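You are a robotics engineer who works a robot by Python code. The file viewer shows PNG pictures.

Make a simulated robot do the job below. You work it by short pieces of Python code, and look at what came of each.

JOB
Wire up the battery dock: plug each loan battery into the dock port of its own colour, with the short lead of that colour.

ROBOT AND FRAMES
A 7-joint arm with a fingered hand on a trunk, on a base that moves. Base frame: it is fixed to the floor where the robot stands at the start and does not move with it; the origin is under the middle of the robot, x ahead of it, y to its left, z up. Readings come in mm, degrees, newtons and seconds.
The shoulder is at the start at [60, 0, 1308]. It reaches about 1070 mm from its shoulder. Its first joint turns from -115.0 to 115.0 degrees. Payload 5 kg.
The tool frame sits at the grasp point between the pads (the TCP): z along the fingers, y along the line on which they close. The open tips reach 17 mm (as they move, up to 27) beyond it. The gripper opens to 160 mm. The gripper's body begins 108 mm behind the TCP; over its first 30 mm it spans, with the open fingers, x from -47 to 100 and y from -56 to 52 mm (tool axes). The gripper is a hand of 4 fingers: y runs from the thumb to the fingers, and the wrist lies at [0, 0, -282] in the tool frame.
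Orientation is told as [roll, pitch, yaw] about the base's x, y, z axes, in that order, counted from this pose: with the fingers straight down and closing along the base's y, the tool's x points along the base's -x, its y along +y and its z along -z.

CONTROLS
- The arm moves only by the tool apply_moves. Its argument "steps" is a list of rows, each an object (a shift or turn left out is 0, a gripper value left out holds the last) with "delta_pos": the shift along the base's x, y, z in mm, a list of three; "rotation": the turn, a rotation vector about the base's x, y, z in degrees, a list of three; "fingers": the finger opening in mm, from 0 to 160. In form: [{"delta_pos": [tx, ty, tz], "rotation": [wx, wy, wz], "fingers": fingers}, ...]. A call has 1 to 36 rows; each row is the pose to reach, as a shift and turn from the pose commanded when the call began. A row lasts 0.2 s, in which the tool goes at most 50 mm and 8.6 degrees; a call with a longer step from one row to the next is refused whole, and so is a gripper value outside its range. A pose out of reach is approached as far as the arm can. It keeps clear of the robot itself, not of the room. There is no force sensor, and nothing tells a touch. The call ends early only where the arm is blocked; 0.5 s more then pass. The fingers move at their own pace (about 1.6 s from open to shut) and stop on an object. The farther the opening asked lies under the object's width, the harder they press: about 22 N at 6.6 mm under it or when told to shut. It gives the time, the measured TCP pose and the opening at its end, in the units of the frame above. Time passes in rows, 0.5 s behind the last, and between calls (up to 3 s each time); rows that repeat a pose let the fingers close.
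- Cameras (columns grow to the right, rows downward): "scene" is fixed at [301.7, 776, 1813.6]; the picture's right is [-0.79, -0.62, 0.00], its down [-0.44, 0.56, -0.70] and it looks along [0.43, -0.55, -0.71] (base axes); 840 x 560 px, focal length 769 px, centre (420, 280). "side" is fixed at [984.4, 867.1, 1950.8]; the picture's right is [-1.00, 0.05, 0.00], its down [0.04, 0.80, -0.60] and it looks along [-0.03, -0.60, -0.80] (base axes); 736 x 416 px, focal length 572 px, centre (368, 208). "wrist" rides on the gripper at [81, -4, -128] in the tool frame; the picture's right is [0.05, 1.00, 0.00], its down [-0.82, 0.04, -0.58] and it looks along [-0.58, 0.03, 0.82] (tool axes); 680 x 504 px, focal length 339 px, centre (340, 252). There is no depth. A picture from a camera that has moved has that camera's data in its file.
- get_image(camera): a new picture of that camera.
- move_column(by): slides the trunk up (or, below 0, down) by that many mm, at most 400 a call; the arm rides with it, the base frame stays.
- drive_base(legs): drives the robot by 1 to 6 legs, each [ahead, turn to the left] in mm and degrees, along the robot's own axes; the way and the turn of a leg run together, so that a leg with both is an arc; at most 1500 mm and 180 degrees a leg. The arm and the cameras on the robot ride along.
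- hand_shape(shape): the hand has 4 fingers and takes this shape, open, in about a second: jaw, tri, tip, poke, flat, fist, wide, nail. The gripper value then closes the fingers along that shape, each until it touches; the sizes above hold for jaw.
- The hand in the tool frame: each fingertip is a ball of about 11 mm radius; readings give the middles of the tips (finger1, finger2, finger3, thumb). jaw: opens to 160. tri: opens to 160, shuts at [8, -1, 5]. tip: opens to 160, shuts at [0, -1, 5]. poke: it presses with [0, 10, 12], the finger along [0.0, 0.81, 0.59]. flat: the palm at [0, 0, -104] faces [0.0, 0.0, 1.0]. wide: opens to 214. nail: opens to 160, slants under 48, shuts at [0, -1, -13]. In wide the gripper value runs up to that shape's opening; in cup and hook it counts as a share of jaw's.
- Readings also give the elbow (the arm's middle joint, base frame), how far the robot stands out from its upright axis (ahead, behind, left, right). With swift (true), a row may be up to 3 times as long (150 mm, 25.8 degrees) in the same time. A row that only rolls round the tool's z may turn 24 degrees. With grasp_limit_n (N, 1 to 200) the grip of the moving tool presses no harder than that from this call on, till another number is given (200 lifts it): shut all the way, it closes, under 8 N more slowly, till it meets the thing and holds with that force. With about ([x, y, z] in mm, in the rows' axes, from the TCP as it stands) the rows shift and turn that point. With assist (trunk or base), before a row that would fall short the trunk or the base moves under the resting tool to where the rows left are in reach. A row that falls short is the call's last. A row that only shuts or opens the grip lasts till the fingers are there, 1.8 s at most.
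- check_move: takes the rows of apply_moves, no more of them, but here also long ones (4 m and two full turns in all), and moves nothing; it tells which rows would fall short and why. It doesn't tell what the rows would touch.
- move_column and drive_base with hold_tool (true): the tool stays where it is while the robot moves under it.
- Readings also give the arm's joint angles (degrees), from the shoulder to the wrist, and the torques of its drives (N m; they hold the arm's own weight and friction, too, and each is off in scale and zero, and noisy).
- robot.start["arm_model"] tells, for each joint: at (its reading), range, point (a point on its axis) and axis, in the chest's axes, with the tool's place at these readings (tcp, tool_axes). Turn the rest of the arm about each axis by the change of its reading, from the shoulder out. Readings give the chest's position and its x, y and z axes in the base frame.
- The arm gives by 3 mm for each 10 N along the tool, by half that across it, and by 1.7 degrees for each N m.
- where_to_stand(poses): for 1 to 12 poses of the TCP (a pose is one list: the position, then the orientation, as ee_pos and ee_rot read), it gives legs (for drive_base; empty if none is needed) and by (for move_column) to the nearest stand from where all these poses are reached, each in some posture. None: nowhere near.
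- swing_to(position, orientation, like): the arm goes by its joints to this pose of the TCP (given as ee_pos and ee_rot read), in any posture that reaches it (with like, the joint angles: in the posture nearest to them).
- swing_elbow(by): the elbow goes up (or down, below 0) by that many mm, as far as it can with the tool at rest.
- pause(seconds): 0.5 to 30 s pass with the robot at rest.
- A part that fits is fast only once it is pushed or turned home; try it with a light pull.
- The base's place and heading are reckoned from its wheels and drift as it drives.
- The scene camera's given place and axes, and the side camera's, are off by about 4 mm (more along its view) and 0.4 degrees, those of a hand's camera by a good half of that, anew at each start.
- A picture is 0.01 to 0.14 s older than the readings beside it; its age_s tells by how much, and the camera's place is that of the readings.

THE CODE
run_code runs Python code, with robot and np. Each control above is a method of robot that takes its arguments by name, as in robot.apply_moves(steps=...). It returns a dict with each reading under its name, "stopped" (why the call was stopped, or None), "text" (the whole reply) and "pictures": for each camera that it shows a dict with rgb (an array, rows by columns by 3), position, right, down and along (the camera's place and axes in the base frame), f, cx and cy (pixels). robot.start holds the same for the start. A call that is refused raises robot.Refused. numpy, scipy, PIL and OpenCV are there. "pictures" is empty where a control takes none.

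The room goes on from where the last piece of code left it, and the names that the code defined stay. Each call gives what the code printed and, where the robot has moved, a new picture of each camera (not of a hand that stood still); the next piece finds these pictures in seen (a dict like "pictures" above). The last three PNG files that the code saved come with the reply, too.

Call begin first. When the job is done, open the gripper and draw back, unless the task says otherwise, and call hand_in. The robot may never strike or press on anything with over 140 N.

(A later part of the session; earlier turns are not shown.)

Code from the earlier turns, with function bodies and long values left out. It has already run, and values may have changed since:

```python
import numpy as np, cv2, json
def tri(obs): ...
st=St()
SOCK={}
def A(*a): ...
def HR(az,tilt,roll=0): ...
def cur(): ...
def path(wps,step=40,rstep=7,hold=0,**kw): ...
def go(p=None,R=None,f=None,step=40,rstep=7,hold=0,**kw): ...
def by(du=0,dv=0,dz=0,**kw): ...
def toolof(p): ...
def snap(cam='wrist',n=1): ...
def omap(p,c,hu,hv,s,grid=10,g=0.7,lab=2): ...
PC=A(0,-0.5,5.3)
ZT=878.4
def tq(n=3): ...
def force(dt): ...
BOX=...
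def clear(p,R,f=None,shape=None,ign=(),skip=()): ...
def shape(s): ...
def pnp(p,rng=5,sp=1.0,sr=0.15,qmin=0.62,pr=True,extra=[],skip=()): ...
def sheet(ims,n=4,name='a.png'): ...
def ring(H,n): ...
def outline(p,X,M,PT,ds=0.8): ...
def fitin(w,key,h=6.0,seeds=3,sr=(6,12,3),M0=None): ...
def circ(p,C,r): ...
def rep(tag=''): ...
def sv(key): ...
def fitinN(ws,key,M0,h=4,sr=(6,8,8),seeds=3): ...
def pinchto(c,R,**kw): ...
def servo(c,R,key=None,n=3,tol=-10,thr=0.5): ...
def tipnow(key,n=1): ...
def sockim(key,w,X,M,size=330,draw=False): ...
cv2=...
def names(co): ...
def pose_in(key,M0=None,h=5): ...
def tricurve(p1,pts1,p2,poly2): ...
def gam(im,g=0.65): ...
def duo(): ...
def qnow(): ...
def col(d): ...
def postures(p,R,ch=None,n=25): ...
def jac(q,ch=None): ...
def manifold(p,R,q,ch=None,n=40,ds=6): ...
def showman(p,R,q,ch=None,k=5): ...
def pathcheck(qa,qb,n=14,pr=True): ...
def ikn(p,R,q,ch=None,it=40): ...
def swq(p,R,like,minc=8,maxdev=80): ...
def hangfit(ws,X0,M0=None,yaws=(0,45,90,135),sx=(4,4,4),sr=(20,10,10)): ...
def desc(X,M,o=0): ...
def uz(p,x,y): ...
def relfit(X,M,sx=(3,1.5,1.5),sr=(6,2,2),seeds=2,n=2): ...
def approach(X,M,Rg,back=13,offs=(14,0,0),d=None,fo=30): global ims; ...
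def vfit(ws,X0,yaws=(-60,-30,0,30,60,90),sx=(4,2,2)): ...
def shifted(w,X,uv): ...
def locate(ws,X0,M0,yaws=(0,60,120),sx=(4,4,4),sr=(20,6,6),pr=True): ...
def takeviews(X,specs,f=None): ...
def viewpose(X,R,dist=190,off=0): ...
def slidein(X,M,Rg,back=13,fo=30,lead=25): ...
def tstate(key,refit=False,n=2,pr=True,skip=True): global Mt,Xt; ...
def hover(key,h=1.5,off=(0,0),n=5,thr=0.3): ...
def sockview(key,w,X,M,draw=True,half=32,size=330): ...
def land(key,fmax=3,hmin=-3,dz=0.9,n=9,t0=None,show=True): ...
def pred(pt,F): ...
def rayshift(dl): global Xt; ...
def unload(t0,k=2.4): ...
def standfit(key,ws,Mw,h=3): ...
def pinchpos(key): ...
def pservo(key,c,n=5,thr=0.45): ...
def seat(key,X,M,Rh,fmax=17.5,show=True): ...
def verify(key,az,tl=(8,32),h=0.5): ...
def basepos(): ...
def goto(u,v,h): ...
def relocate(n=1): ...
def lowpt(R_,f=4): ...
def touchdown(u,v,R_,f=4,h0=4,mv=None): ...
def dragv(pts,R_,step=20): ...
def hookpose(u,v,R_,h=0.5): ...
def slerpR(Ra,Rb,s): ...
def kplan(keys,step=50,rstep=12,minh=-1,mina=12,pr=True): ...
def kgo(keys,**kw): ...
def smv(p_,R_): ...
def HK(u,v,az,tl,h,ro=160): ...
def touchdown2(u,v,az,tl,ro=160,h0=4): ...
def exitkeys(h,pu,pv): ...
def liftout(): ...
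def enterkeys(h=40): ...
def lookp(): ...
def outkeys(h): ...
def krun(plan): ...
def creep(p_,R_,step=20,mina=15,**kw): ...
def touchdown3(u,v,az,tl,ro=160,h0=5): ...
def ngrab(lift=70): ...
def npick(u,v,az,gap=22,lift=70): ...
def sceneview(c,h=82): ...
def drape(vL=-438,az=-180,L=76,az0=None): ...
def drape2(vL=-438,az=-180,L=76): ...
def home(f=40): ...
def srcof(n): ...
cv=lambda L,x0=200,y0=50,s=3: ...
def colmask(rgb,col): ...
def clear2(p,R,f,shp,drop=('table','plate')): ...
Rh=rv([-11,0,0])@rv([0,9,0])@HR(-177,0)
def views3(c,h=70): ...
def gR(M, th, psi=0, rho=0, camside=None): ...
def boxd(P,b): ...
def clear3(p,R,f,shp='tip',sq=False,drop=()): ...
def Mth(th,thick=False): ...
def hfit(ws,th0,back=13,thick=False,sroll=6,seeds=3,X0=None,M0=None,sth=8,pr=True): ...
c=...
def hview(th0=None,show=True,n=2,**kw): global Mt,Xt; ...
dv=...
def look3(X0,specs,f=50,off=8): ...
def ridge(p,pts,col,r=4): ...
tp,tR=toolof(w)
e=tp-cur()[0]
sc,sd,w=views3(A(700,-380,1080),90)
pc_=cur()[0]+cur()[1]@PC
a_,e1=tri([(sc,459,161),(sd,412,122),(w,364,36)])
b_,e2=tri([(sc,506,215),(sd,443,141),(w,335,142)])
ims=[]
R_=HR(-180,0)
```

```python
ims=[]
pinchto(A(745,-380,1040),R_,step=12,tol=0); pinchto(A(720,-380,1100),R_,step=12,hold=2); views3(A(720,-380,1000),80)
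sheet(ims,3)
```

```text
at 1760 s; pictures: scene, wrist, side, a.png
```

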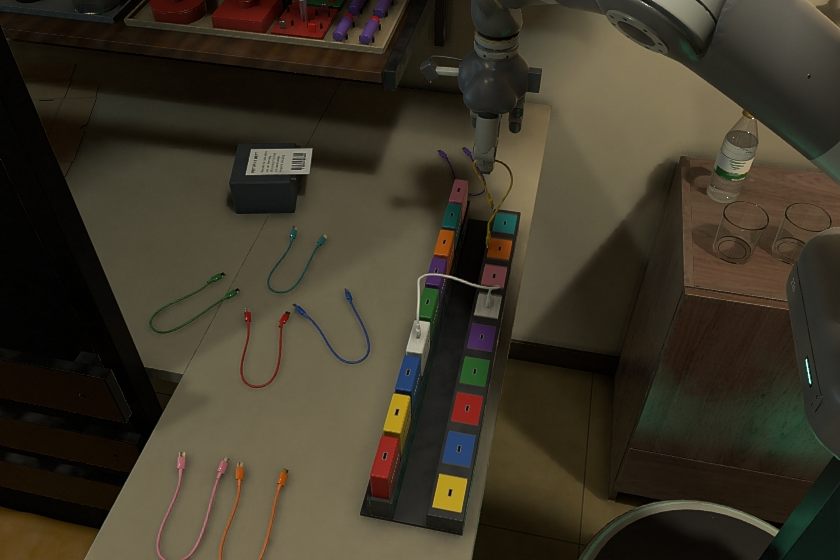

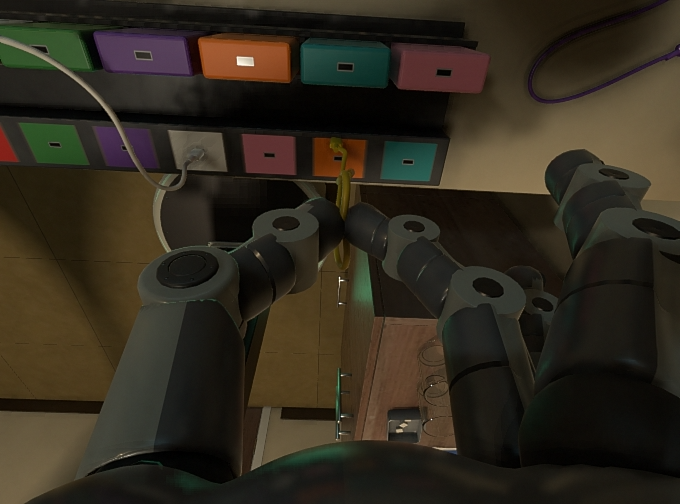

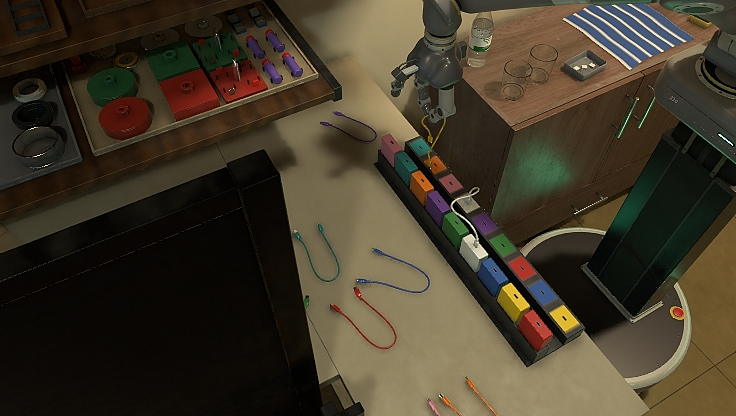

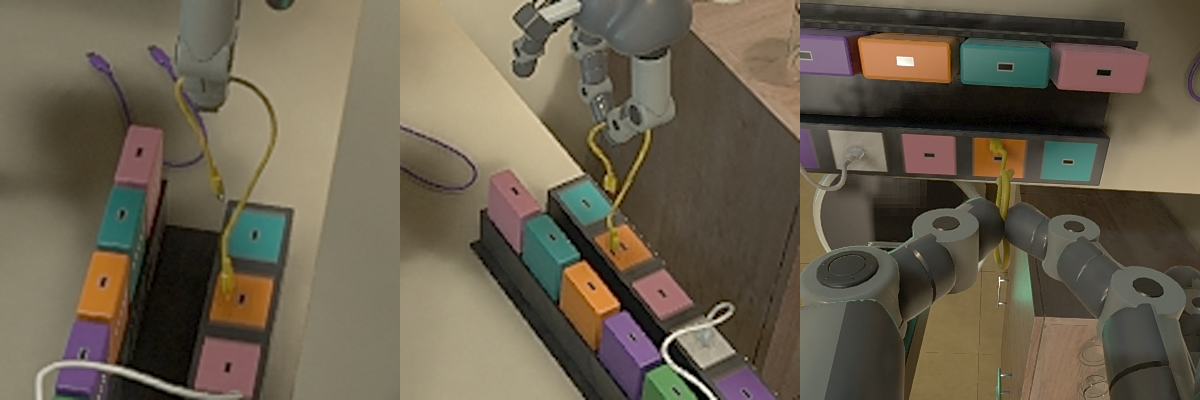

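```python
ims=[]
pinchto(A(730,-370,1190),HR(-180,0),step=20); pinchto(A(850,-310,1180),HR(-180,0),step=20); pinchto(A(865,-300,1075),HR(-180,0),step=15,hold=2)
pinchto(A(870,-320,1000),HR(-180,0),step=12); pinchto(A(875,-360,935),HR(-180,0),step=12); pinchto(A(878,-385,ZT+22),HR(-180,0),step=10,hold=1,tol=1)
go(f=30,hold=4,tol=-10); by(0,0,25,tol=0); go(A(880,-340,1030),HR(-180,0),f=60,hold=2); w1=pnp(snap('wrist',2)); sd=snap('side')
sheet([omap(w1,A(890,-330,ZT+3),100,110,3,grid=20,lab=2),omap(sd,A(890,-330,ZT+3),100,110,3,grid=20,lab=2)],2)
```

```text
pnp [ 1.04 -1.93  0.59  0.03 -0.15  0.03] n 8 good 8 med 0.03
at 1776 s; pictures: scene, wrist, side, a.png
```

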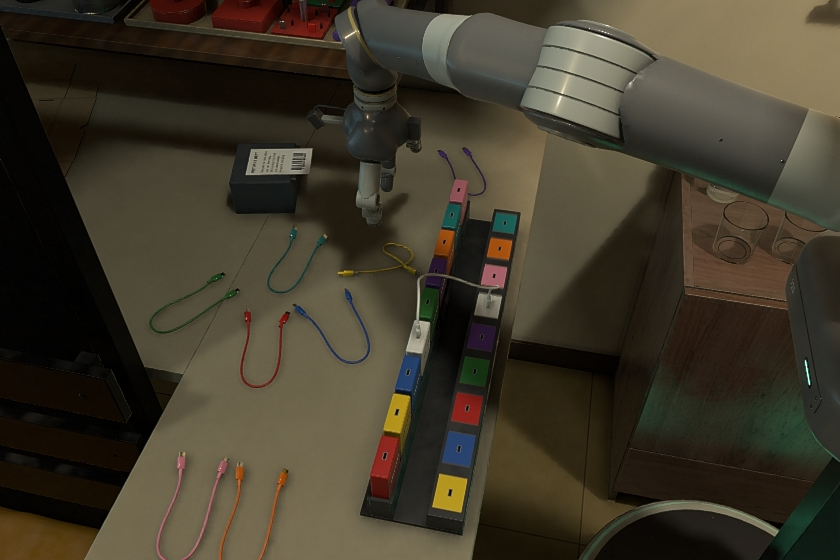

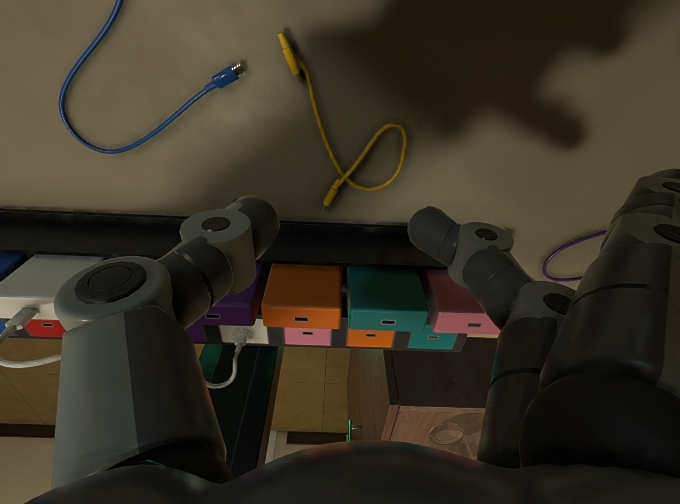

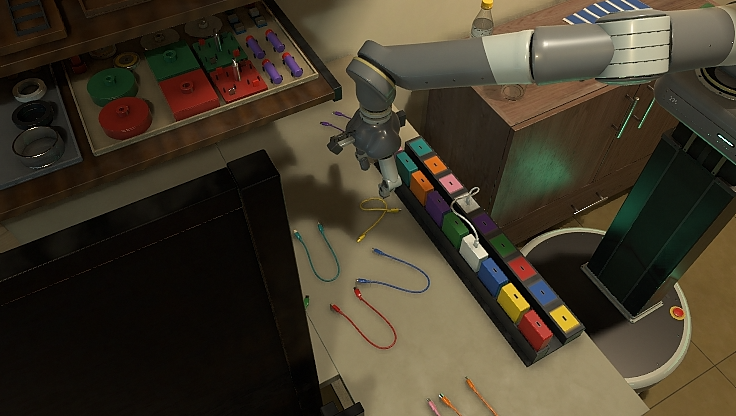

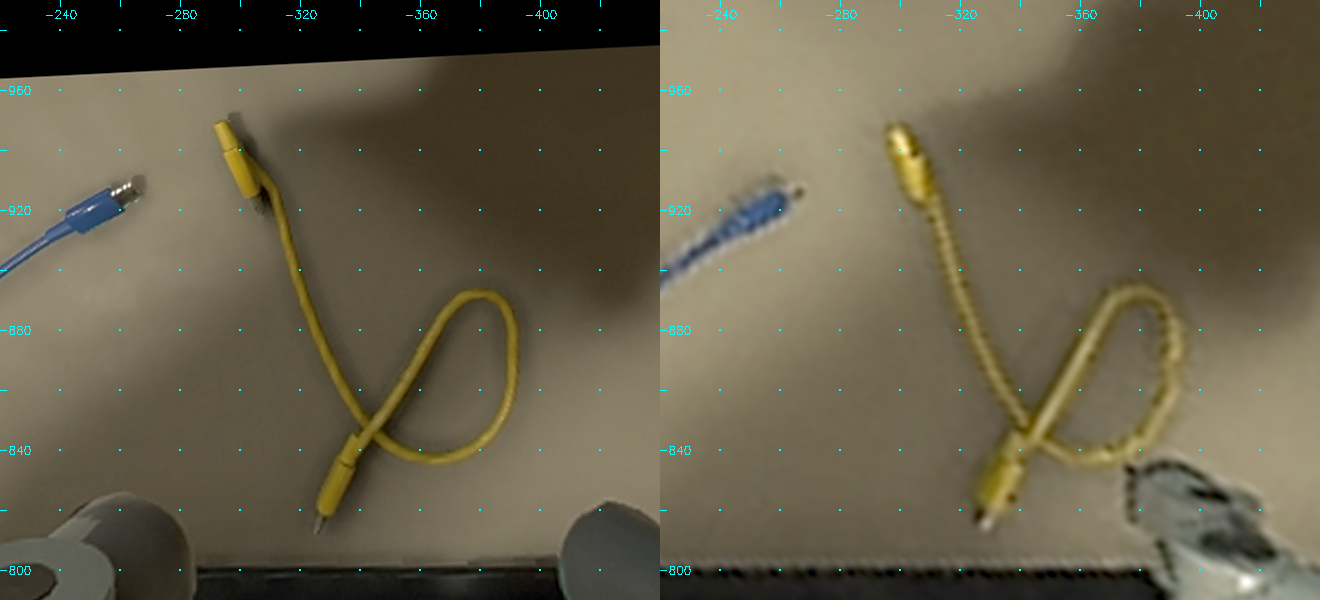

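```python
ims=[]
go(A(900,-290,1060),HR(-100,0)); shape('nail'); go(A(850,-320,1030),HR(-23,0),f=22)
Rh=HR(-23,0); c=A(825.5,-331,ZT)+Rh[:,1]*1.2
print(clear(c+A(0,0,1),Rh,22,'nail',ign=('table',)),clear2(c+A(0,0,1),Rh,22,'nail'))
go(c+A(0,0,30),Rh,hold=1); w=pnp(snap('wrist',2)); tp,tR=toolof(w); e=tp-cur()[0]; print(e)
go(c-e+A(0,0,8),Rh,hold=2,tol=-10); w=snap('wrist',2); ims.append(gam(cv2.resize(w['rgb'][130:290,260:420],(400,400))))
go(c-e+A(0,0,8)+Rh[:,1]*17,Rh,step=6,hold=1,tol=-10); w=snap('wrist',2); ims.append(gam(cv2.resize(w['rgb'][130:290,260:420],(400,400))))
go(c-e+A(0,0,25)+Rh[:,1]*8,Rh,step=8,hold=2,tol=-10); w=snap('wrist',2); ims.append(gam(cv2.resize(w['rgb'][130:290,260:420],(400,400))))
ims.append(omap(w,A(830,-330,ZT+3),25,25,8,grid=10,lab=1))
sheet(ims,4)
```

```text
Traceback (most recent call last):
  File "code245", line 2, in <module>
    go(A(900,-290,1060),HR(-100,0)); shape('nail'); go(A(850,-320,1030),HR(-23,0),f=22)
                                     ~~~~~^^^^^^^^
RuntimeError: no room to open (7.4, 'th', 'archW')
at 1779 s; pictures: scene, wrist, side
```

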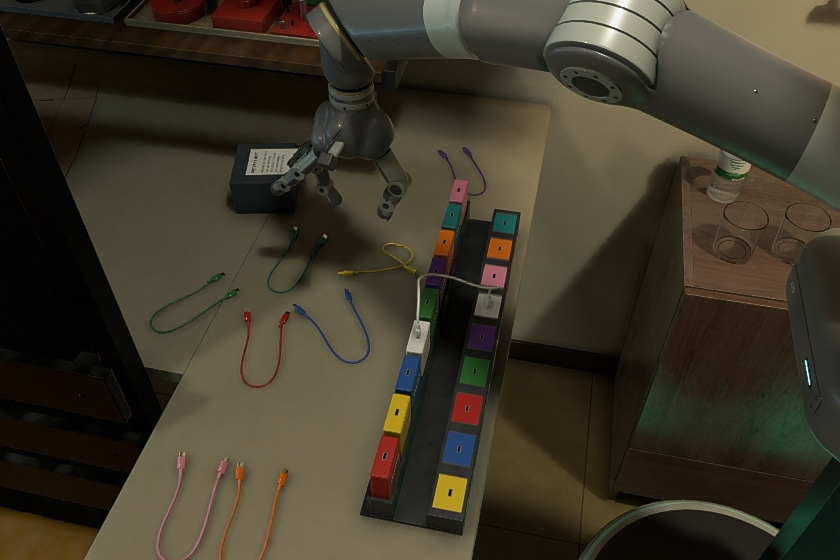

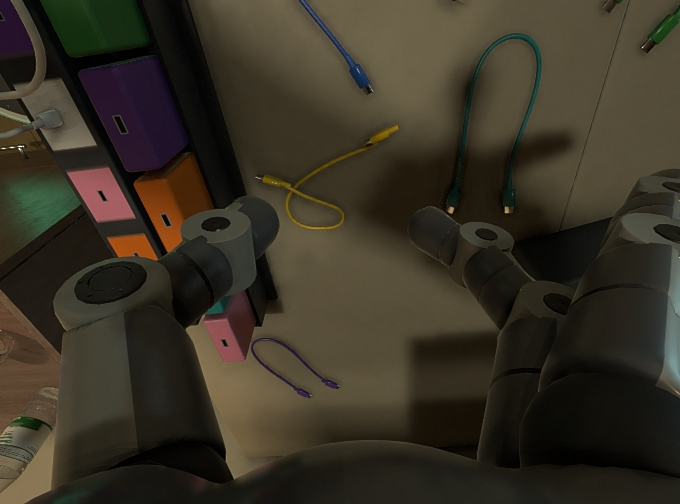

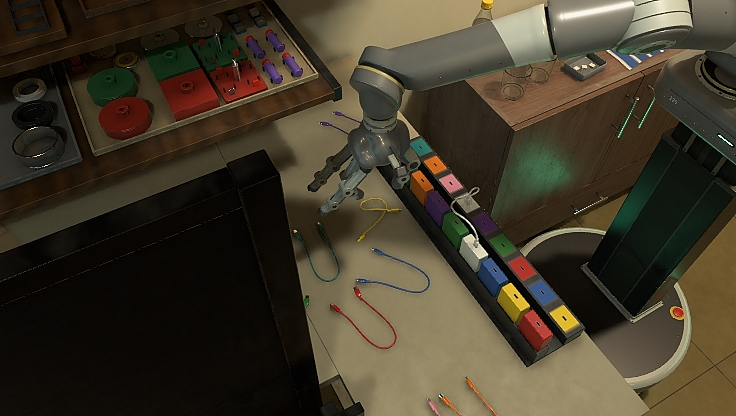

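```python
ims=[]
go(A(900,-290,1090),HR(-60,0)); shape('nail'); go(A(865,-325,1070),HR(-23,0),f=22); go(A(850,-330,1000),HR(-23,0))
Rh=HR(-23,0); c=A(825.5,-331,ZT)+Rh[:,1]*1.2
print(clear(c+A(0,0,1),Rh,22,'nail',ign=('table',)),clear2(c+A(0,0,1),Rh,22,'nail'))
go(c+A(0,0,30),Rh,hold=1); w=pnp(snap('wrist',2)); tp,tR=toolof(w); e=tp-cur()[0]; print(e)
go(c-e+A(0,0,8),Rh,hold=2,tol=-10); w=snap('wrist',2); ims.append(gam(cv2.resize(w['rgb'][130:290,260:420],(400,400))))
go(c-e+A(0,0,8)+Rh[:,1]*17,Rh,step=6,hold=1,tol=-10); w=snap('wrist',2); ims.append(gam(cv2.resize(w['rgb'][130:290,260:420],(400,400))))
go(c-e+A(0,0,25)+Rh[:,1]*8,Rh,step=8,hold=2,tol=-10); w=snap('wrist',2); ims.append(gam(cv2.resize(w['rgb'][130:290,260:420],(400,400))))
ims.append(omap(w,A(830,-330,ZT+3),25,25,8,grid=10,lab=1))
sheet(ims,4)
```

```text
(-5.1, 'th', 'holder') (-5.1, 'th', 'holder')
Traceback (most recent call last):
  File "code246", line 5, in <module>
    go(c+A(0,0,30),Rh,hold=1); w=pnp(snap('wrist',2)); tp,tR=toolof(w); e=tp-cur()[0]; print(e)
    ~~^^^^^^^^^^^^^^^^^^^^^^^
RuntimeError: would touch (2.0, 'th', 'bats') at row 2 [ 826. -330.  908.]
at 1784 s; pictures: scene, wrist, side
```

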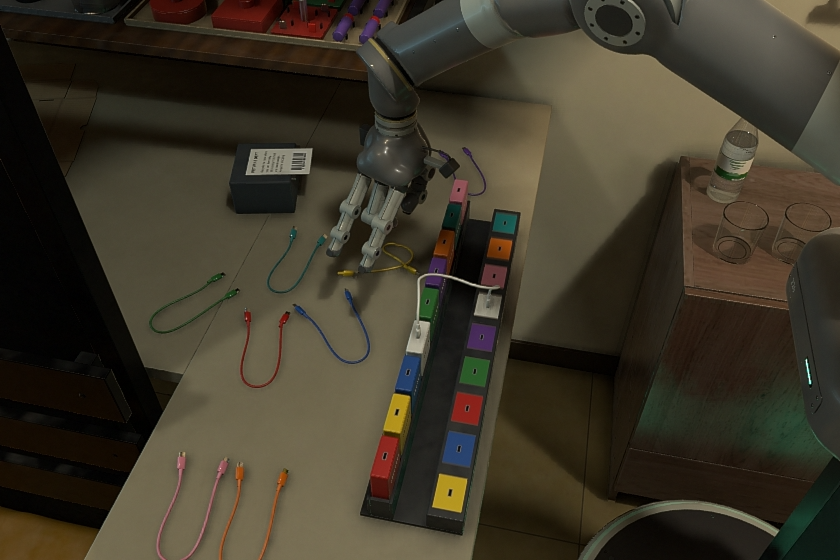

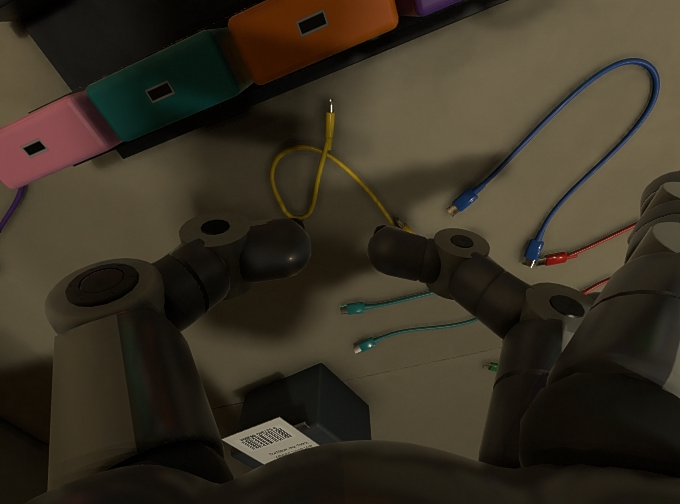

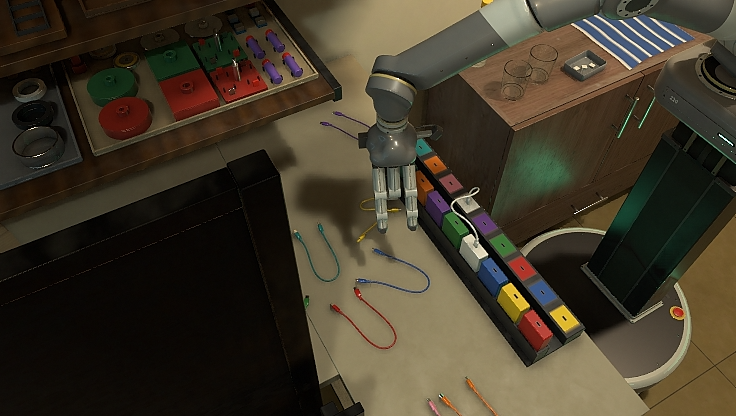

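```python
ims=[]
for az in (-16,-12,-8,-4):
    Rh=HR(az,0); c=A(825.5,-331,ZT)+Rh[:,1]*1.2; print(az,clear2(c+A(0,0,1),Rh,20,'nail'),clear2(c+A(0,0,30),Rh,20,'nail'))
Rh=HR(-10,0); c=A(826.5,-331.5,ZT)+Rh[:,1]*1.2
go(c+A(0,0,100),Rh,f=20); go(c+A(0,0,30),Rh,hold=1,tol=1); w=pnp(snap('wrist',2)); tp,tR=toolof(w); e=tp-cur()[0]; print(e)
go(c-e+A(0,0,8),Rh,hold=2,tol=-10); w=snap('wrist',2); ims.append(gam(cv2.resize(w['rgb'][130:290,260:420],(400,400))))
dv=A(0.39,0.92,0)
go(c-e+A(0,0,8)+dv*17,Rh,step=6,hold=1,tol=-10); w=snap('wrist',2); ims.append(gam(cv2.resize(w['rgb'][130:290,260:420],(400,400))))
go(c-e+A(0,0,25)+dv*8,Rh,step=8,hold=2,tol=-10); w=snap('wrist',2); ims.append(gam(cv2.resize(w['rgb'][130:290,260:420],(400,400))))
ims.append(omap(w,A(830,-330,ZT+3),25,25,8,grid=10,lab=1))
sheet(ims,4)
```

```text
-16 (-4.1, 'f1', 'archW') (-4.1, 'f1', 'archW')
-12 (-8.0, 'f1', 'archW') (-8.0, 'f1', 'archW')
-8 (-13.0, 'f1', 'archW') (-13.0, 'f1', 'archW')
-4 (-17.1, 'f1', 'archW') (-17.1, 'f1', 'archW')
Traceback (most recent call last):
  File "code247", line 5, in <module>
    go(c+A(0,0,100),Rh,f=20); go(c+A(0,0,30),Rh,hold=1,tol=1); w=pnp(snap('wrist',2)); tp,tR=toolof(w); e=tp-cur()[0]; print(e)
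    ~~^^^^^^^^^^^^^^^^^^^^^^
RuntimeError: would touch (-4.3, 'f1', 'archW') at row 1 [ 827. -330.  978.]
at 1784 s; pictures: none, as the robot has not moved
```

```python
sc=snap('scene'); sd=snap('side')
sheet([gam(cv2.resize(sc['rgb'][255:345,405:515],None,fx=6,fy=6,interpolation=cv2.INTER_CUBIC)),gam(cv2.resize(sd['rgb'][170:260,415:525],None,fx=6,fy=6,interpolation=cv2.INTER_CUBIC))],2)
```

```text
at 1784 s; pictures: a.png
```

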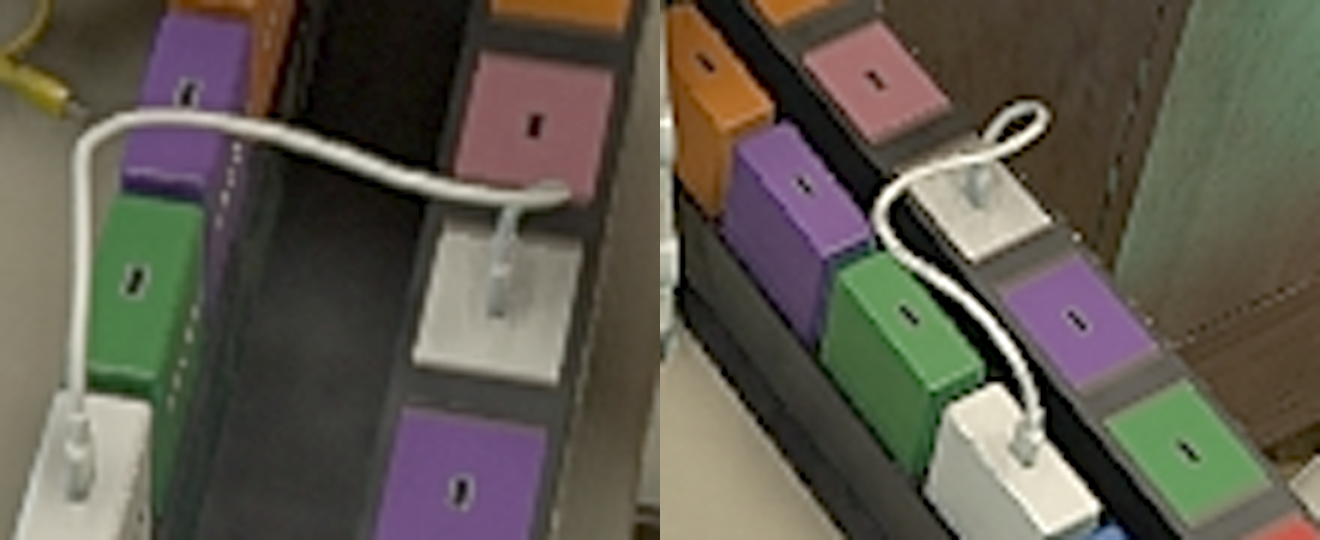

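```python
ps=cv([(78,400),(80,300),(80,200),(85,145),(125,122),(200,120),(300,145),(400,180),(480,200),(560,195)],405,255,6)
pd=cv(np.array([(1033,415),(1022,365),(985,315),(940,280),(895,250),(878,215),(895,185),(940,165),(990,155),(1030,135),(1045,112),(1020,103),(995,130),(982,170)])-[660,0],415,170,6)
C=tricurve(sc,ps,sd,pd)
```

```text
[418.   321.67] [ 772.4 -116.6 1006.6] 0.05
[418.33 305.  ] [ 774.9 -130.9 1025.2] 0.03
[418.33 288.33] [ 780.6 -157.9 1029.9] 0.06
[419.17 279.17] [ 784.2 -180.3 1025. ] 0.01
[425.83 275.33] [ 778.1 -197.3 1016.9] 0.11
[438.33 275.  ] [ 762.6 -213.9 1004.3] 0.07
[455.   279.17] [ 739.2 -225.9  988.2] 0.01
[471.67 285.  ] [ 713.  -221.2  986. ] 0.01
[485.   288.33] [ 694.3 -238.9  964.5] 0.03
[498.33 287.5 ] [ 675.1 -250.8  958.1] 0.02
at 1784 s; pictures: none, as the robot has not moved
```

```python
CAB={}
def setcable(name,pts,m=3):
    for k in [k for k in BOX if k.startswith(name)]: BOX.pop(k)
    pts=np.array(pts,float); CAB[name]=pts; n=0
    for a,b in zip(pts[:-1],pts[1:]):
        k=int(np.ceil(np.linalg.norm(b-a)/30))
        for i in range(k):
            p,q=a+(b-a)*i/k,a+(b-a)*(i+1)/k; lo=np.minimum(p,q)-m; hi=np.maximum(p,q)+m
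            BOX['%s%d'%(name,n)]=(lo[0],hi[0],lo[1],hi[1],lo[2],hi[2]); n+=1
setcable('archW',[SOCK['Bwhite']]+list(C[:8])+[A(678,-222,975),A(672,-238,962),SOCK['Pwhite']+A(0,0,28),SOCK['Pwhite']])
ims=[]
for az in (-16,-12,-8,-4):
    Rh=HR(az,0); c=A(825.5,-331,ZT)+Rh[:,1]*1.2; print(az,clear2(c+A(0,0,1),Rh,20,'nail'),clear2(c+A(0,0,30),Rh,20,'nail'),clear2(c+A(0,0,100),Rh,20,'nail'))
Rh=HR(-12,0); c=A(826.5,-331.5,ZT)+Rh[:,1]*1.2
go(c+A(0,0,80),Rh,f=20,tol=1); go(c+A(0,0,30),Rh,hold=1,tol=1); w=pnp(snap('wrist',2)); tp,tR=toolof(w); e=tp-cur()[0]; print(e)
go(c-e+A(0,0,8),Rh,hold=2,tol=-10); w=snap('wrist',2); ims.append(gam(cv2.resize(w['rgb'][130:290,260:420],(400,400))))
dv=A(0.39,0.92,0)
go(c-e+A(0,0,8)+dv*17,Rh,step=6,hold=1,tol=-10); w=snap('wrist',2); ims.append(gam(cv2.resize(w['rgb'][130:290,260:420],(400,400))))
go(c-e+A(0,0,25)+dv*8,Rh,step=8,hold=2,tol=-10); w=snap('wrist',2); ims.append(gam(cv2.resize(w['rgb'][130:290,260:420],(400,400))))
ims.append(omap(w,A(830,-330,ZT+3),25,25,8,grid=10,lab=1))
sheet(ims,4)
```

```text
-16 (1.9, 'th', 'holder') (8.1, 'th', 'bats') (25.8, 'th', 'bats')
-12 (6.2, 'th', 'holder') (11.5, 'th', 'holder') (24.1, 'f1', 'archW4')
-8 (5.6, 'f1', 'bats') (10.6, 'f1', 'holder') (17.0, 'f1', 'archW4')
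-4 (-0.6, 'f1', 'holder') (2.2, 'f1', 'holder') (10.9, 'f1', 'archW5')
pnp [ 0.26 -0.89  0.35 -0.02 -0.01 -0.01] n 2 good 2 med 0.00
[ 0.15  0.82 -0.81]
at 1789 s; pictures: scene, wrist, side, a.png
```

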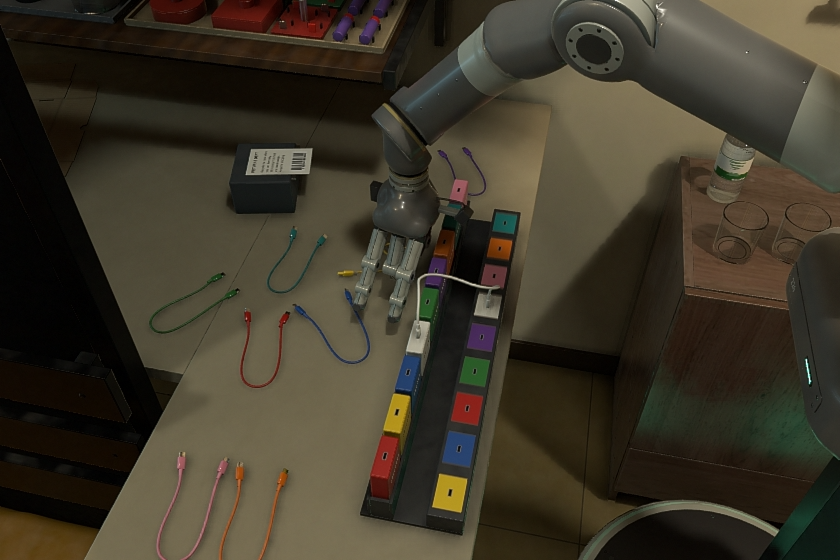

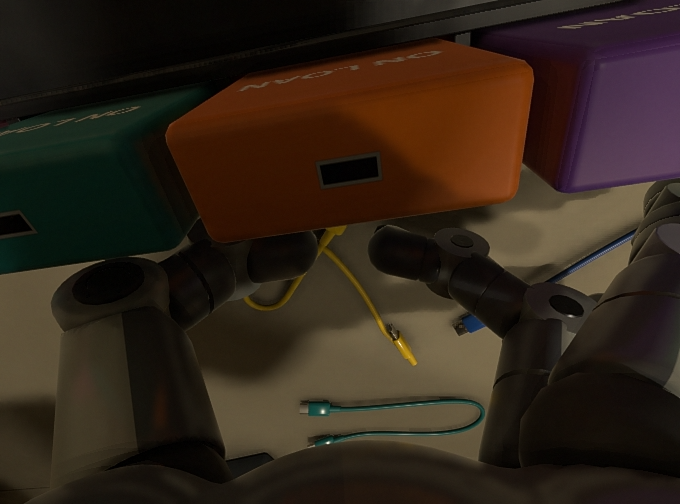

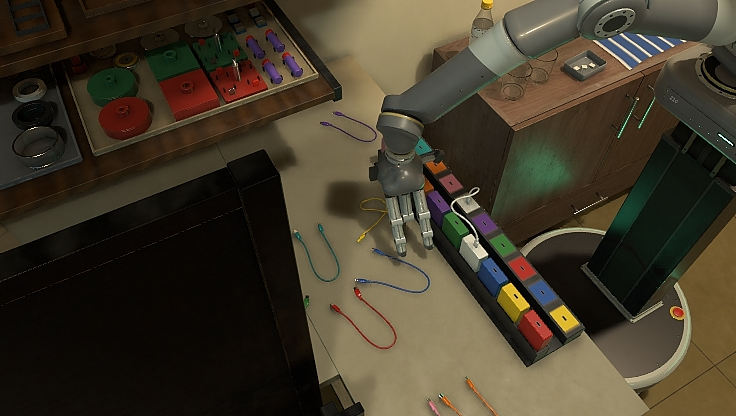

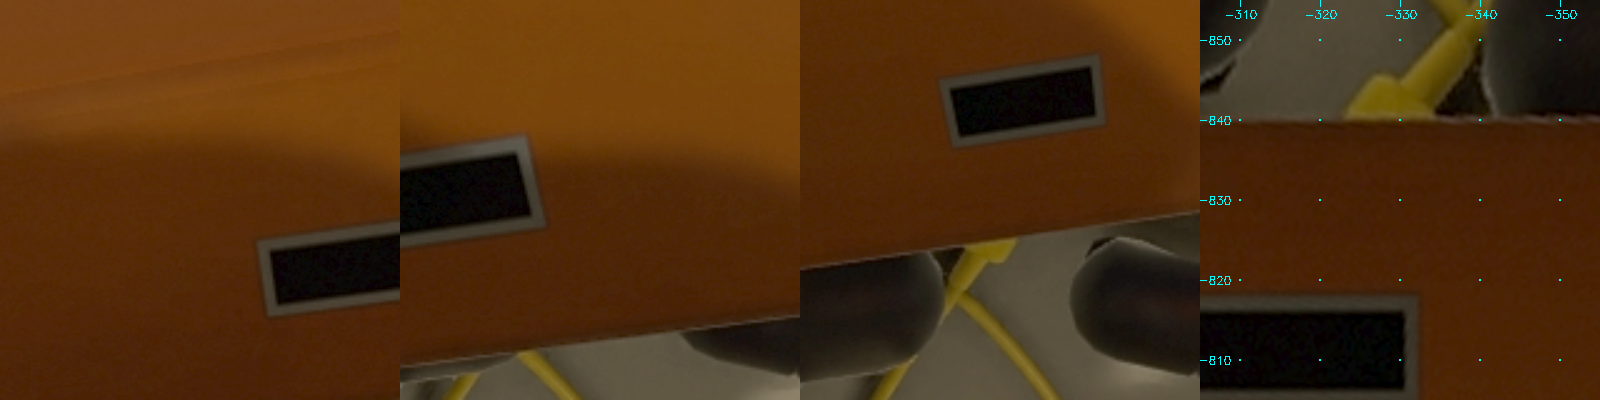

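```python
go(A(840,-332,970),Rh,tol=1); go(A(875,-330,990),HR(-25,0),hold=2); w=pnp(snap('wrist',2))
sheet([omap(w,A(835,-328,ZT+3),30,30,10,grid=10,lab=1)],1)
```

```text
pnp [ 0.08 -0.62  0.32 -0.04 -0.    0.01] n 1 good 1 med 0.01
at 1790 s; pictures: scene, wrist, side, a.png
```

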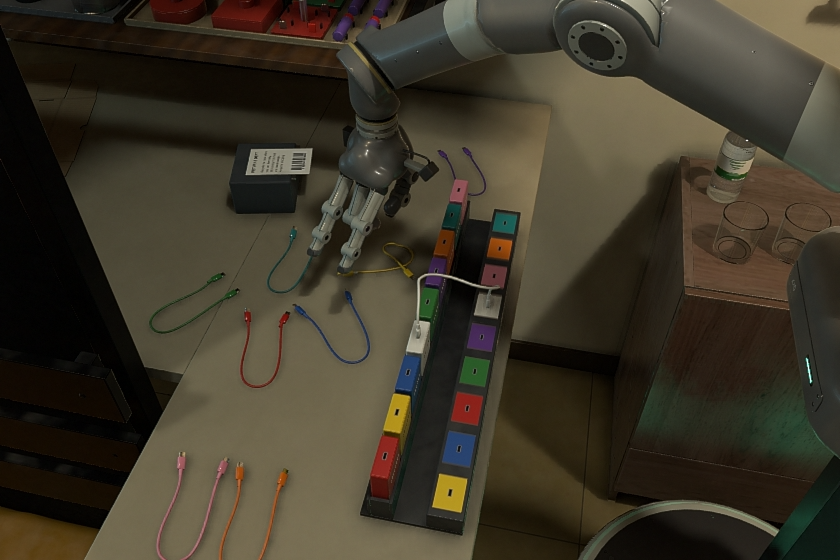

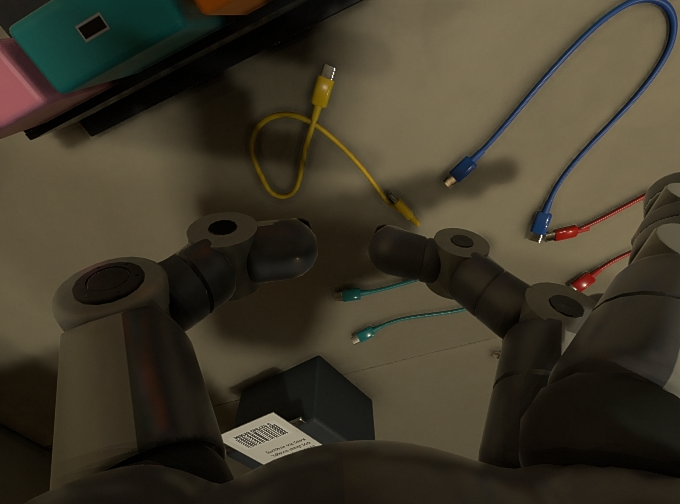

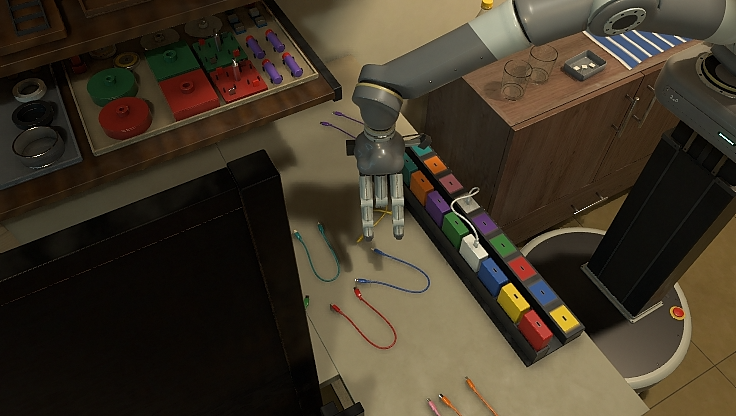

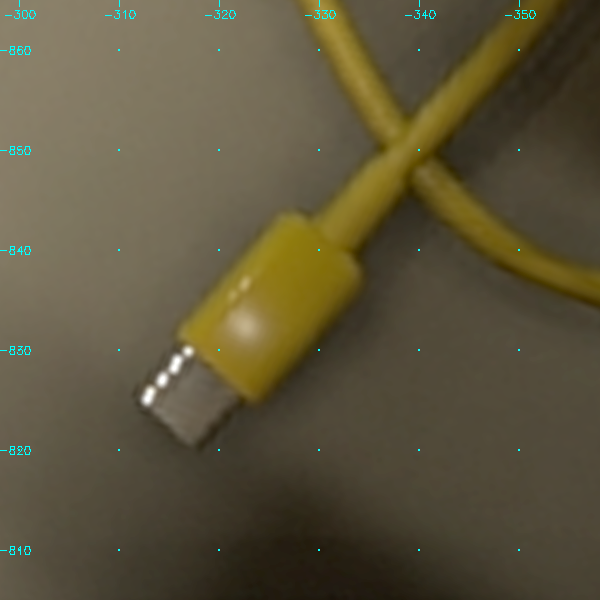

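```python
ims=[]
def npick(u,v,az,gap=22,lift=70,corr=True):
    Rh=HR(az,0); c=A(u,v,ZT)+Rh[:,1]*1.2
    if st.r['shape']!='nail': shape('nail')
    go(c+A(0,0,60),Rh,f=gap,hold=1,tol=1)
    if corr:
        w=pnp(snap('wrist',2),pr=False); tp,tR=toolof(w); e=(tp-cur()[0])*A(1,1,0); c=c-np.clip(e,-3,3)
    go(c+A(0,0,14),Rh,hold=2,tol=-10); w=snap('wrist',2); ims.append(gam(cv2.resize(w['rgb'][130:290,260:420],(400,400))))
    go(c+A(0,0,3.5),Rh,hold=1,tol=-10); t0=tq(3); z=3.5
    for i in range(6):
        z-=1.2; go(c+A(0,0,z),Rh,hold=1,tol=-10); F=force(tq(3)-t0)
        if F[2]>1.5: break
    print('down z %.1f F'%z,np.round(F,1))
    if F[2]>3: by(0,0,(F[2]-1.5)/2.7,tol=-10)
    go(f=0,hold=5,tol=-20,grasp_limit_n=5); print('gap',st.r['finger_gap'])
    by(0,0,24,step=8,tol=-20); by(0,0,lift-24,step=15,hold=1,tol=-10)
    print('gap',st.r['finger_gap']); w=snap('wrist',2); ims.append(gam(cv2.resize(w['rgb'][130:290,260:420],(400,400))))
Rh=HR(-22,0); print(clear2(A(834.5,-325,ZT+1),Rh,22,'nail'))
npick(834.5,-325,-22,gap=22,lift=70)
go(A(850,-320,1100),HR(-22,0),step=20); go(A(840,-330,1200),HR(0,0),step=20,hold=4); print(st.r['finger_gap'])
sc,sd,w=views3(A(840,-330,1050),100); sheet(ims,5)
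```

```text
(3.3, 'th', 'holder')
down z -1.3 F [0.  0.1 2.5]
gap 4.8
gap 4.5
4.4
at 1809 s; pictures: scene, wrist, side, a.png
```

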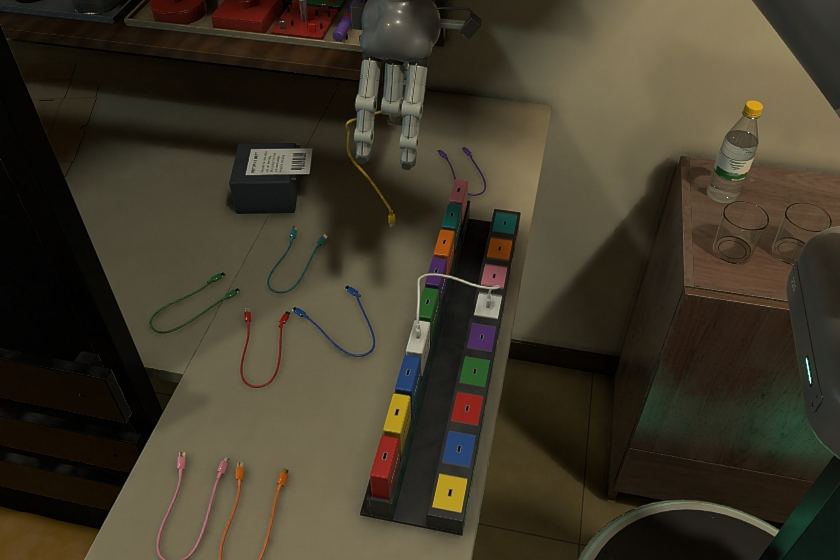

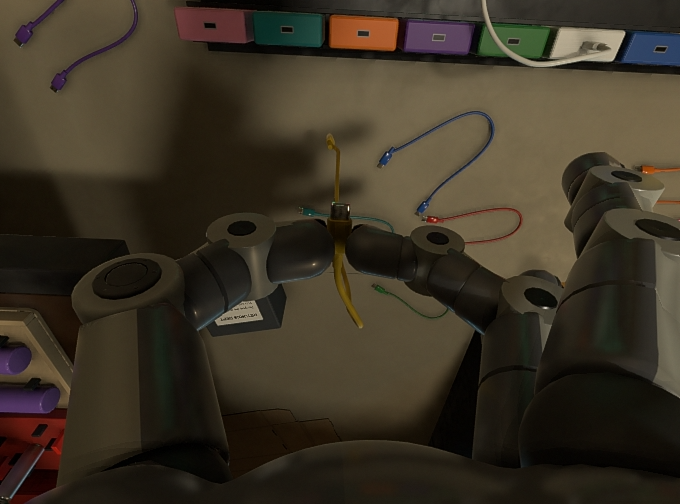

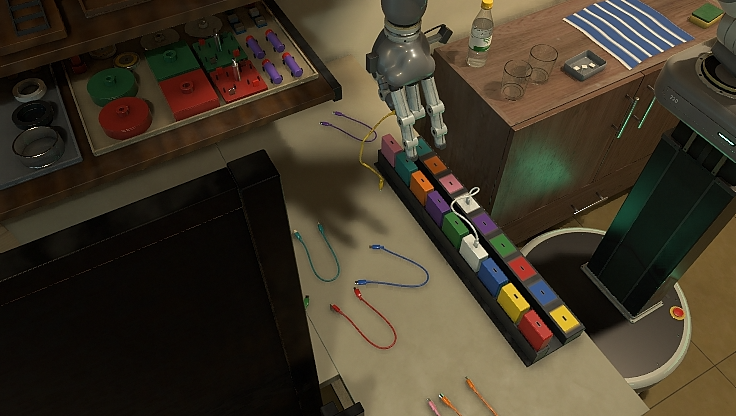

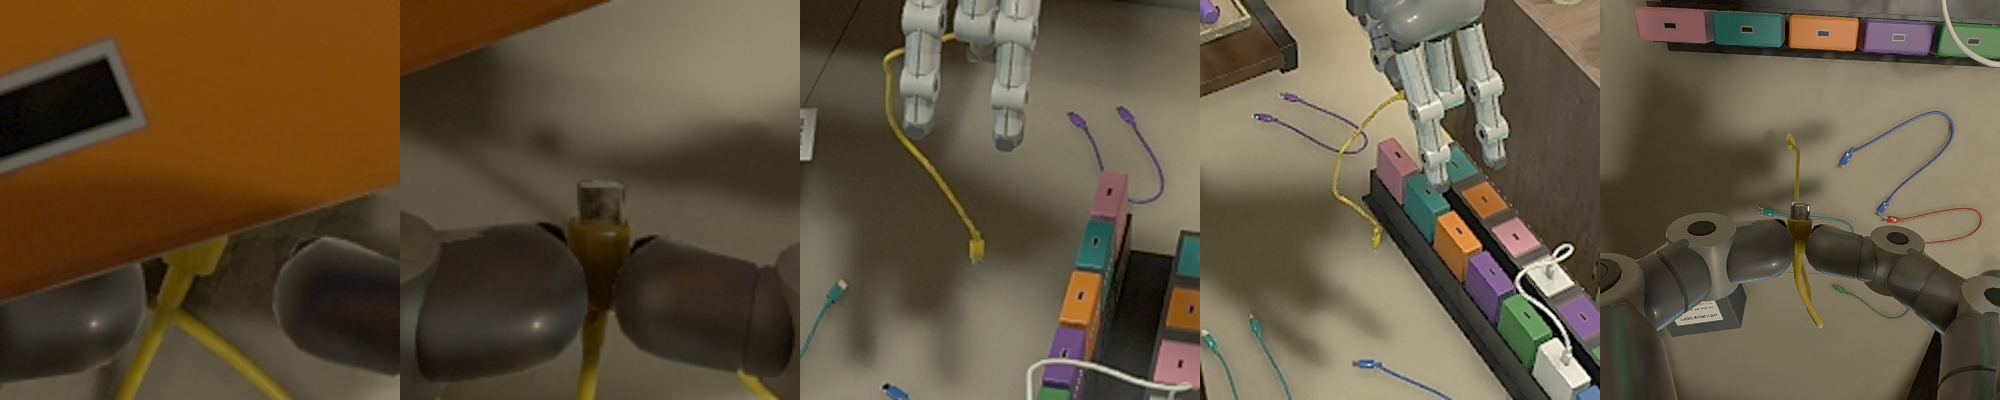

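```python
ims=[]
v0=-440
path([(A(810,-400,1200),HR(0,0)),(A(795,v0,1170),HR(0,0)),(A(790,v0,1125),HR(0,0))],step=15,hold=2); views3(A(800,v0,1000),80)
path([(A(740,v0,1095),HR(0,5)),(A(685,v0,1050),HR(0,15))],step=12,hold=1); views3(A(760,v0,980),80)
path([(A(650,v0,990),HR(0,30)),(A(632,v0,925),HR(0,42))],step=10,hold=2); views3(A(730,v0,950),80)
sheet(ims,3); print(qnow(),st.r['finger_gap'])
```

```text
[100.4, 69.5, 43.7, 119.1, -8.2, -8.3, -161.4] 4.3
at 1821 s; pictures: scene, wrist, side, a.png
```

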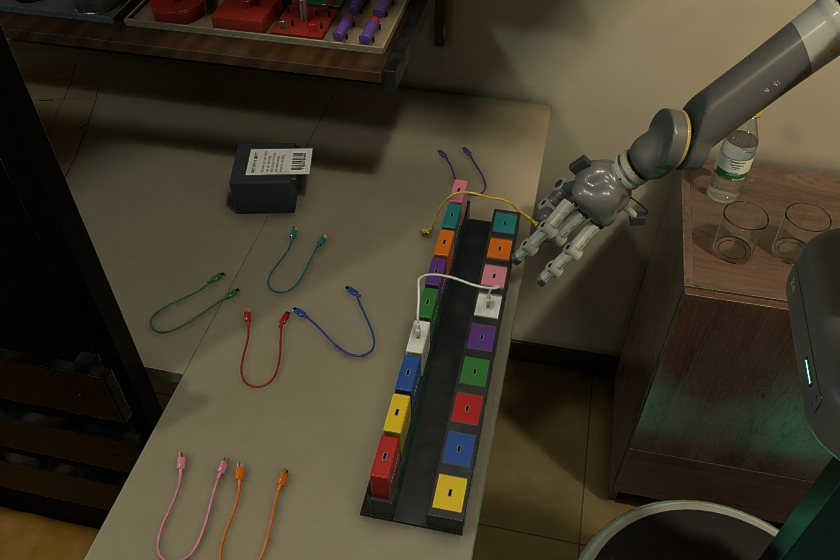

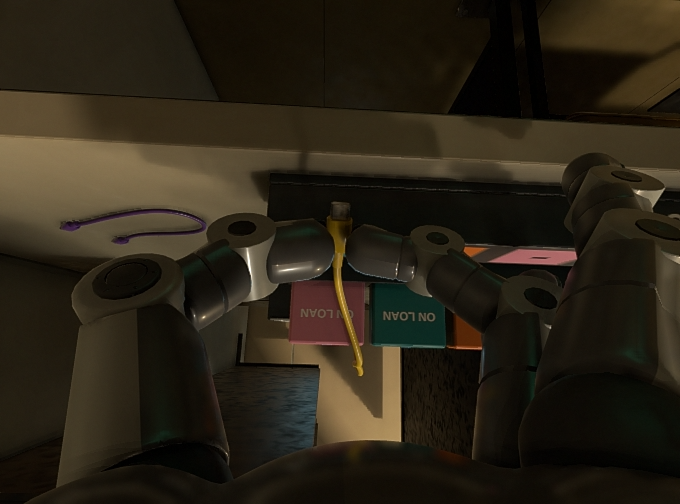

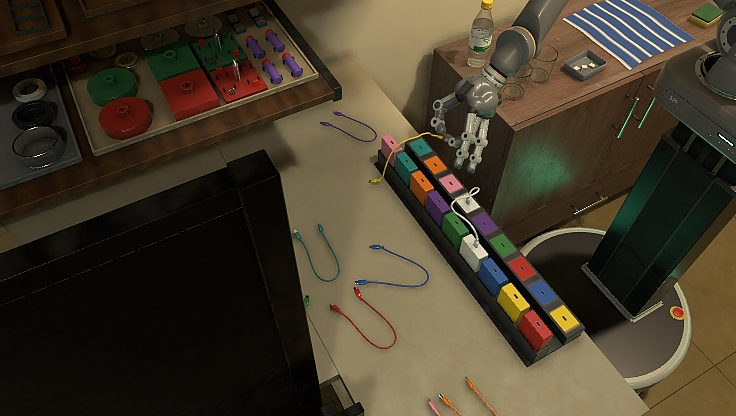

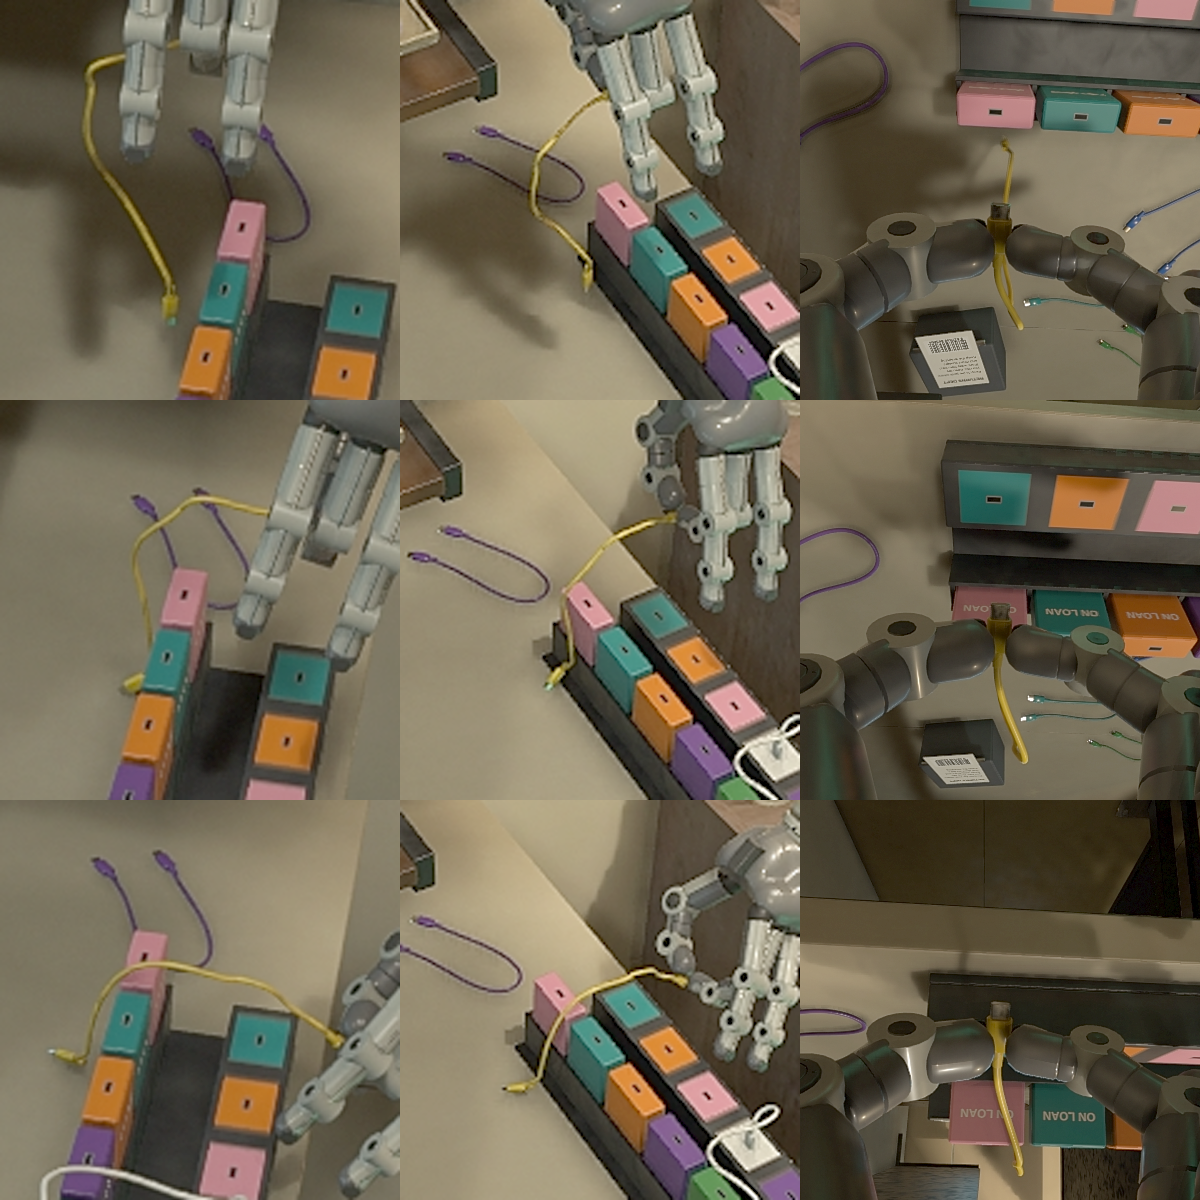

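```python
ims=[]
path([(A(626,v0,897),HR(0,48))],step=8,hold=2,tol=2); views3(A(730,v0,940),80); print(qnow())
go(f=26,hold=5,tol=-10); views3(A(730,v0,940),80)
p_,R_=cur(); go(p_-R_[:,2]*35,R_,step=12,hold=2,tol=2); sc,sd,w=views3(A(730,v0,940),80)
sheet(ims,3)
```

```text
[107.6, 80.4, 45.2, 117.4, -21.0, -10.3, -159.9]
at 1827 s; pictures: scene, wrist, side, a.png
```

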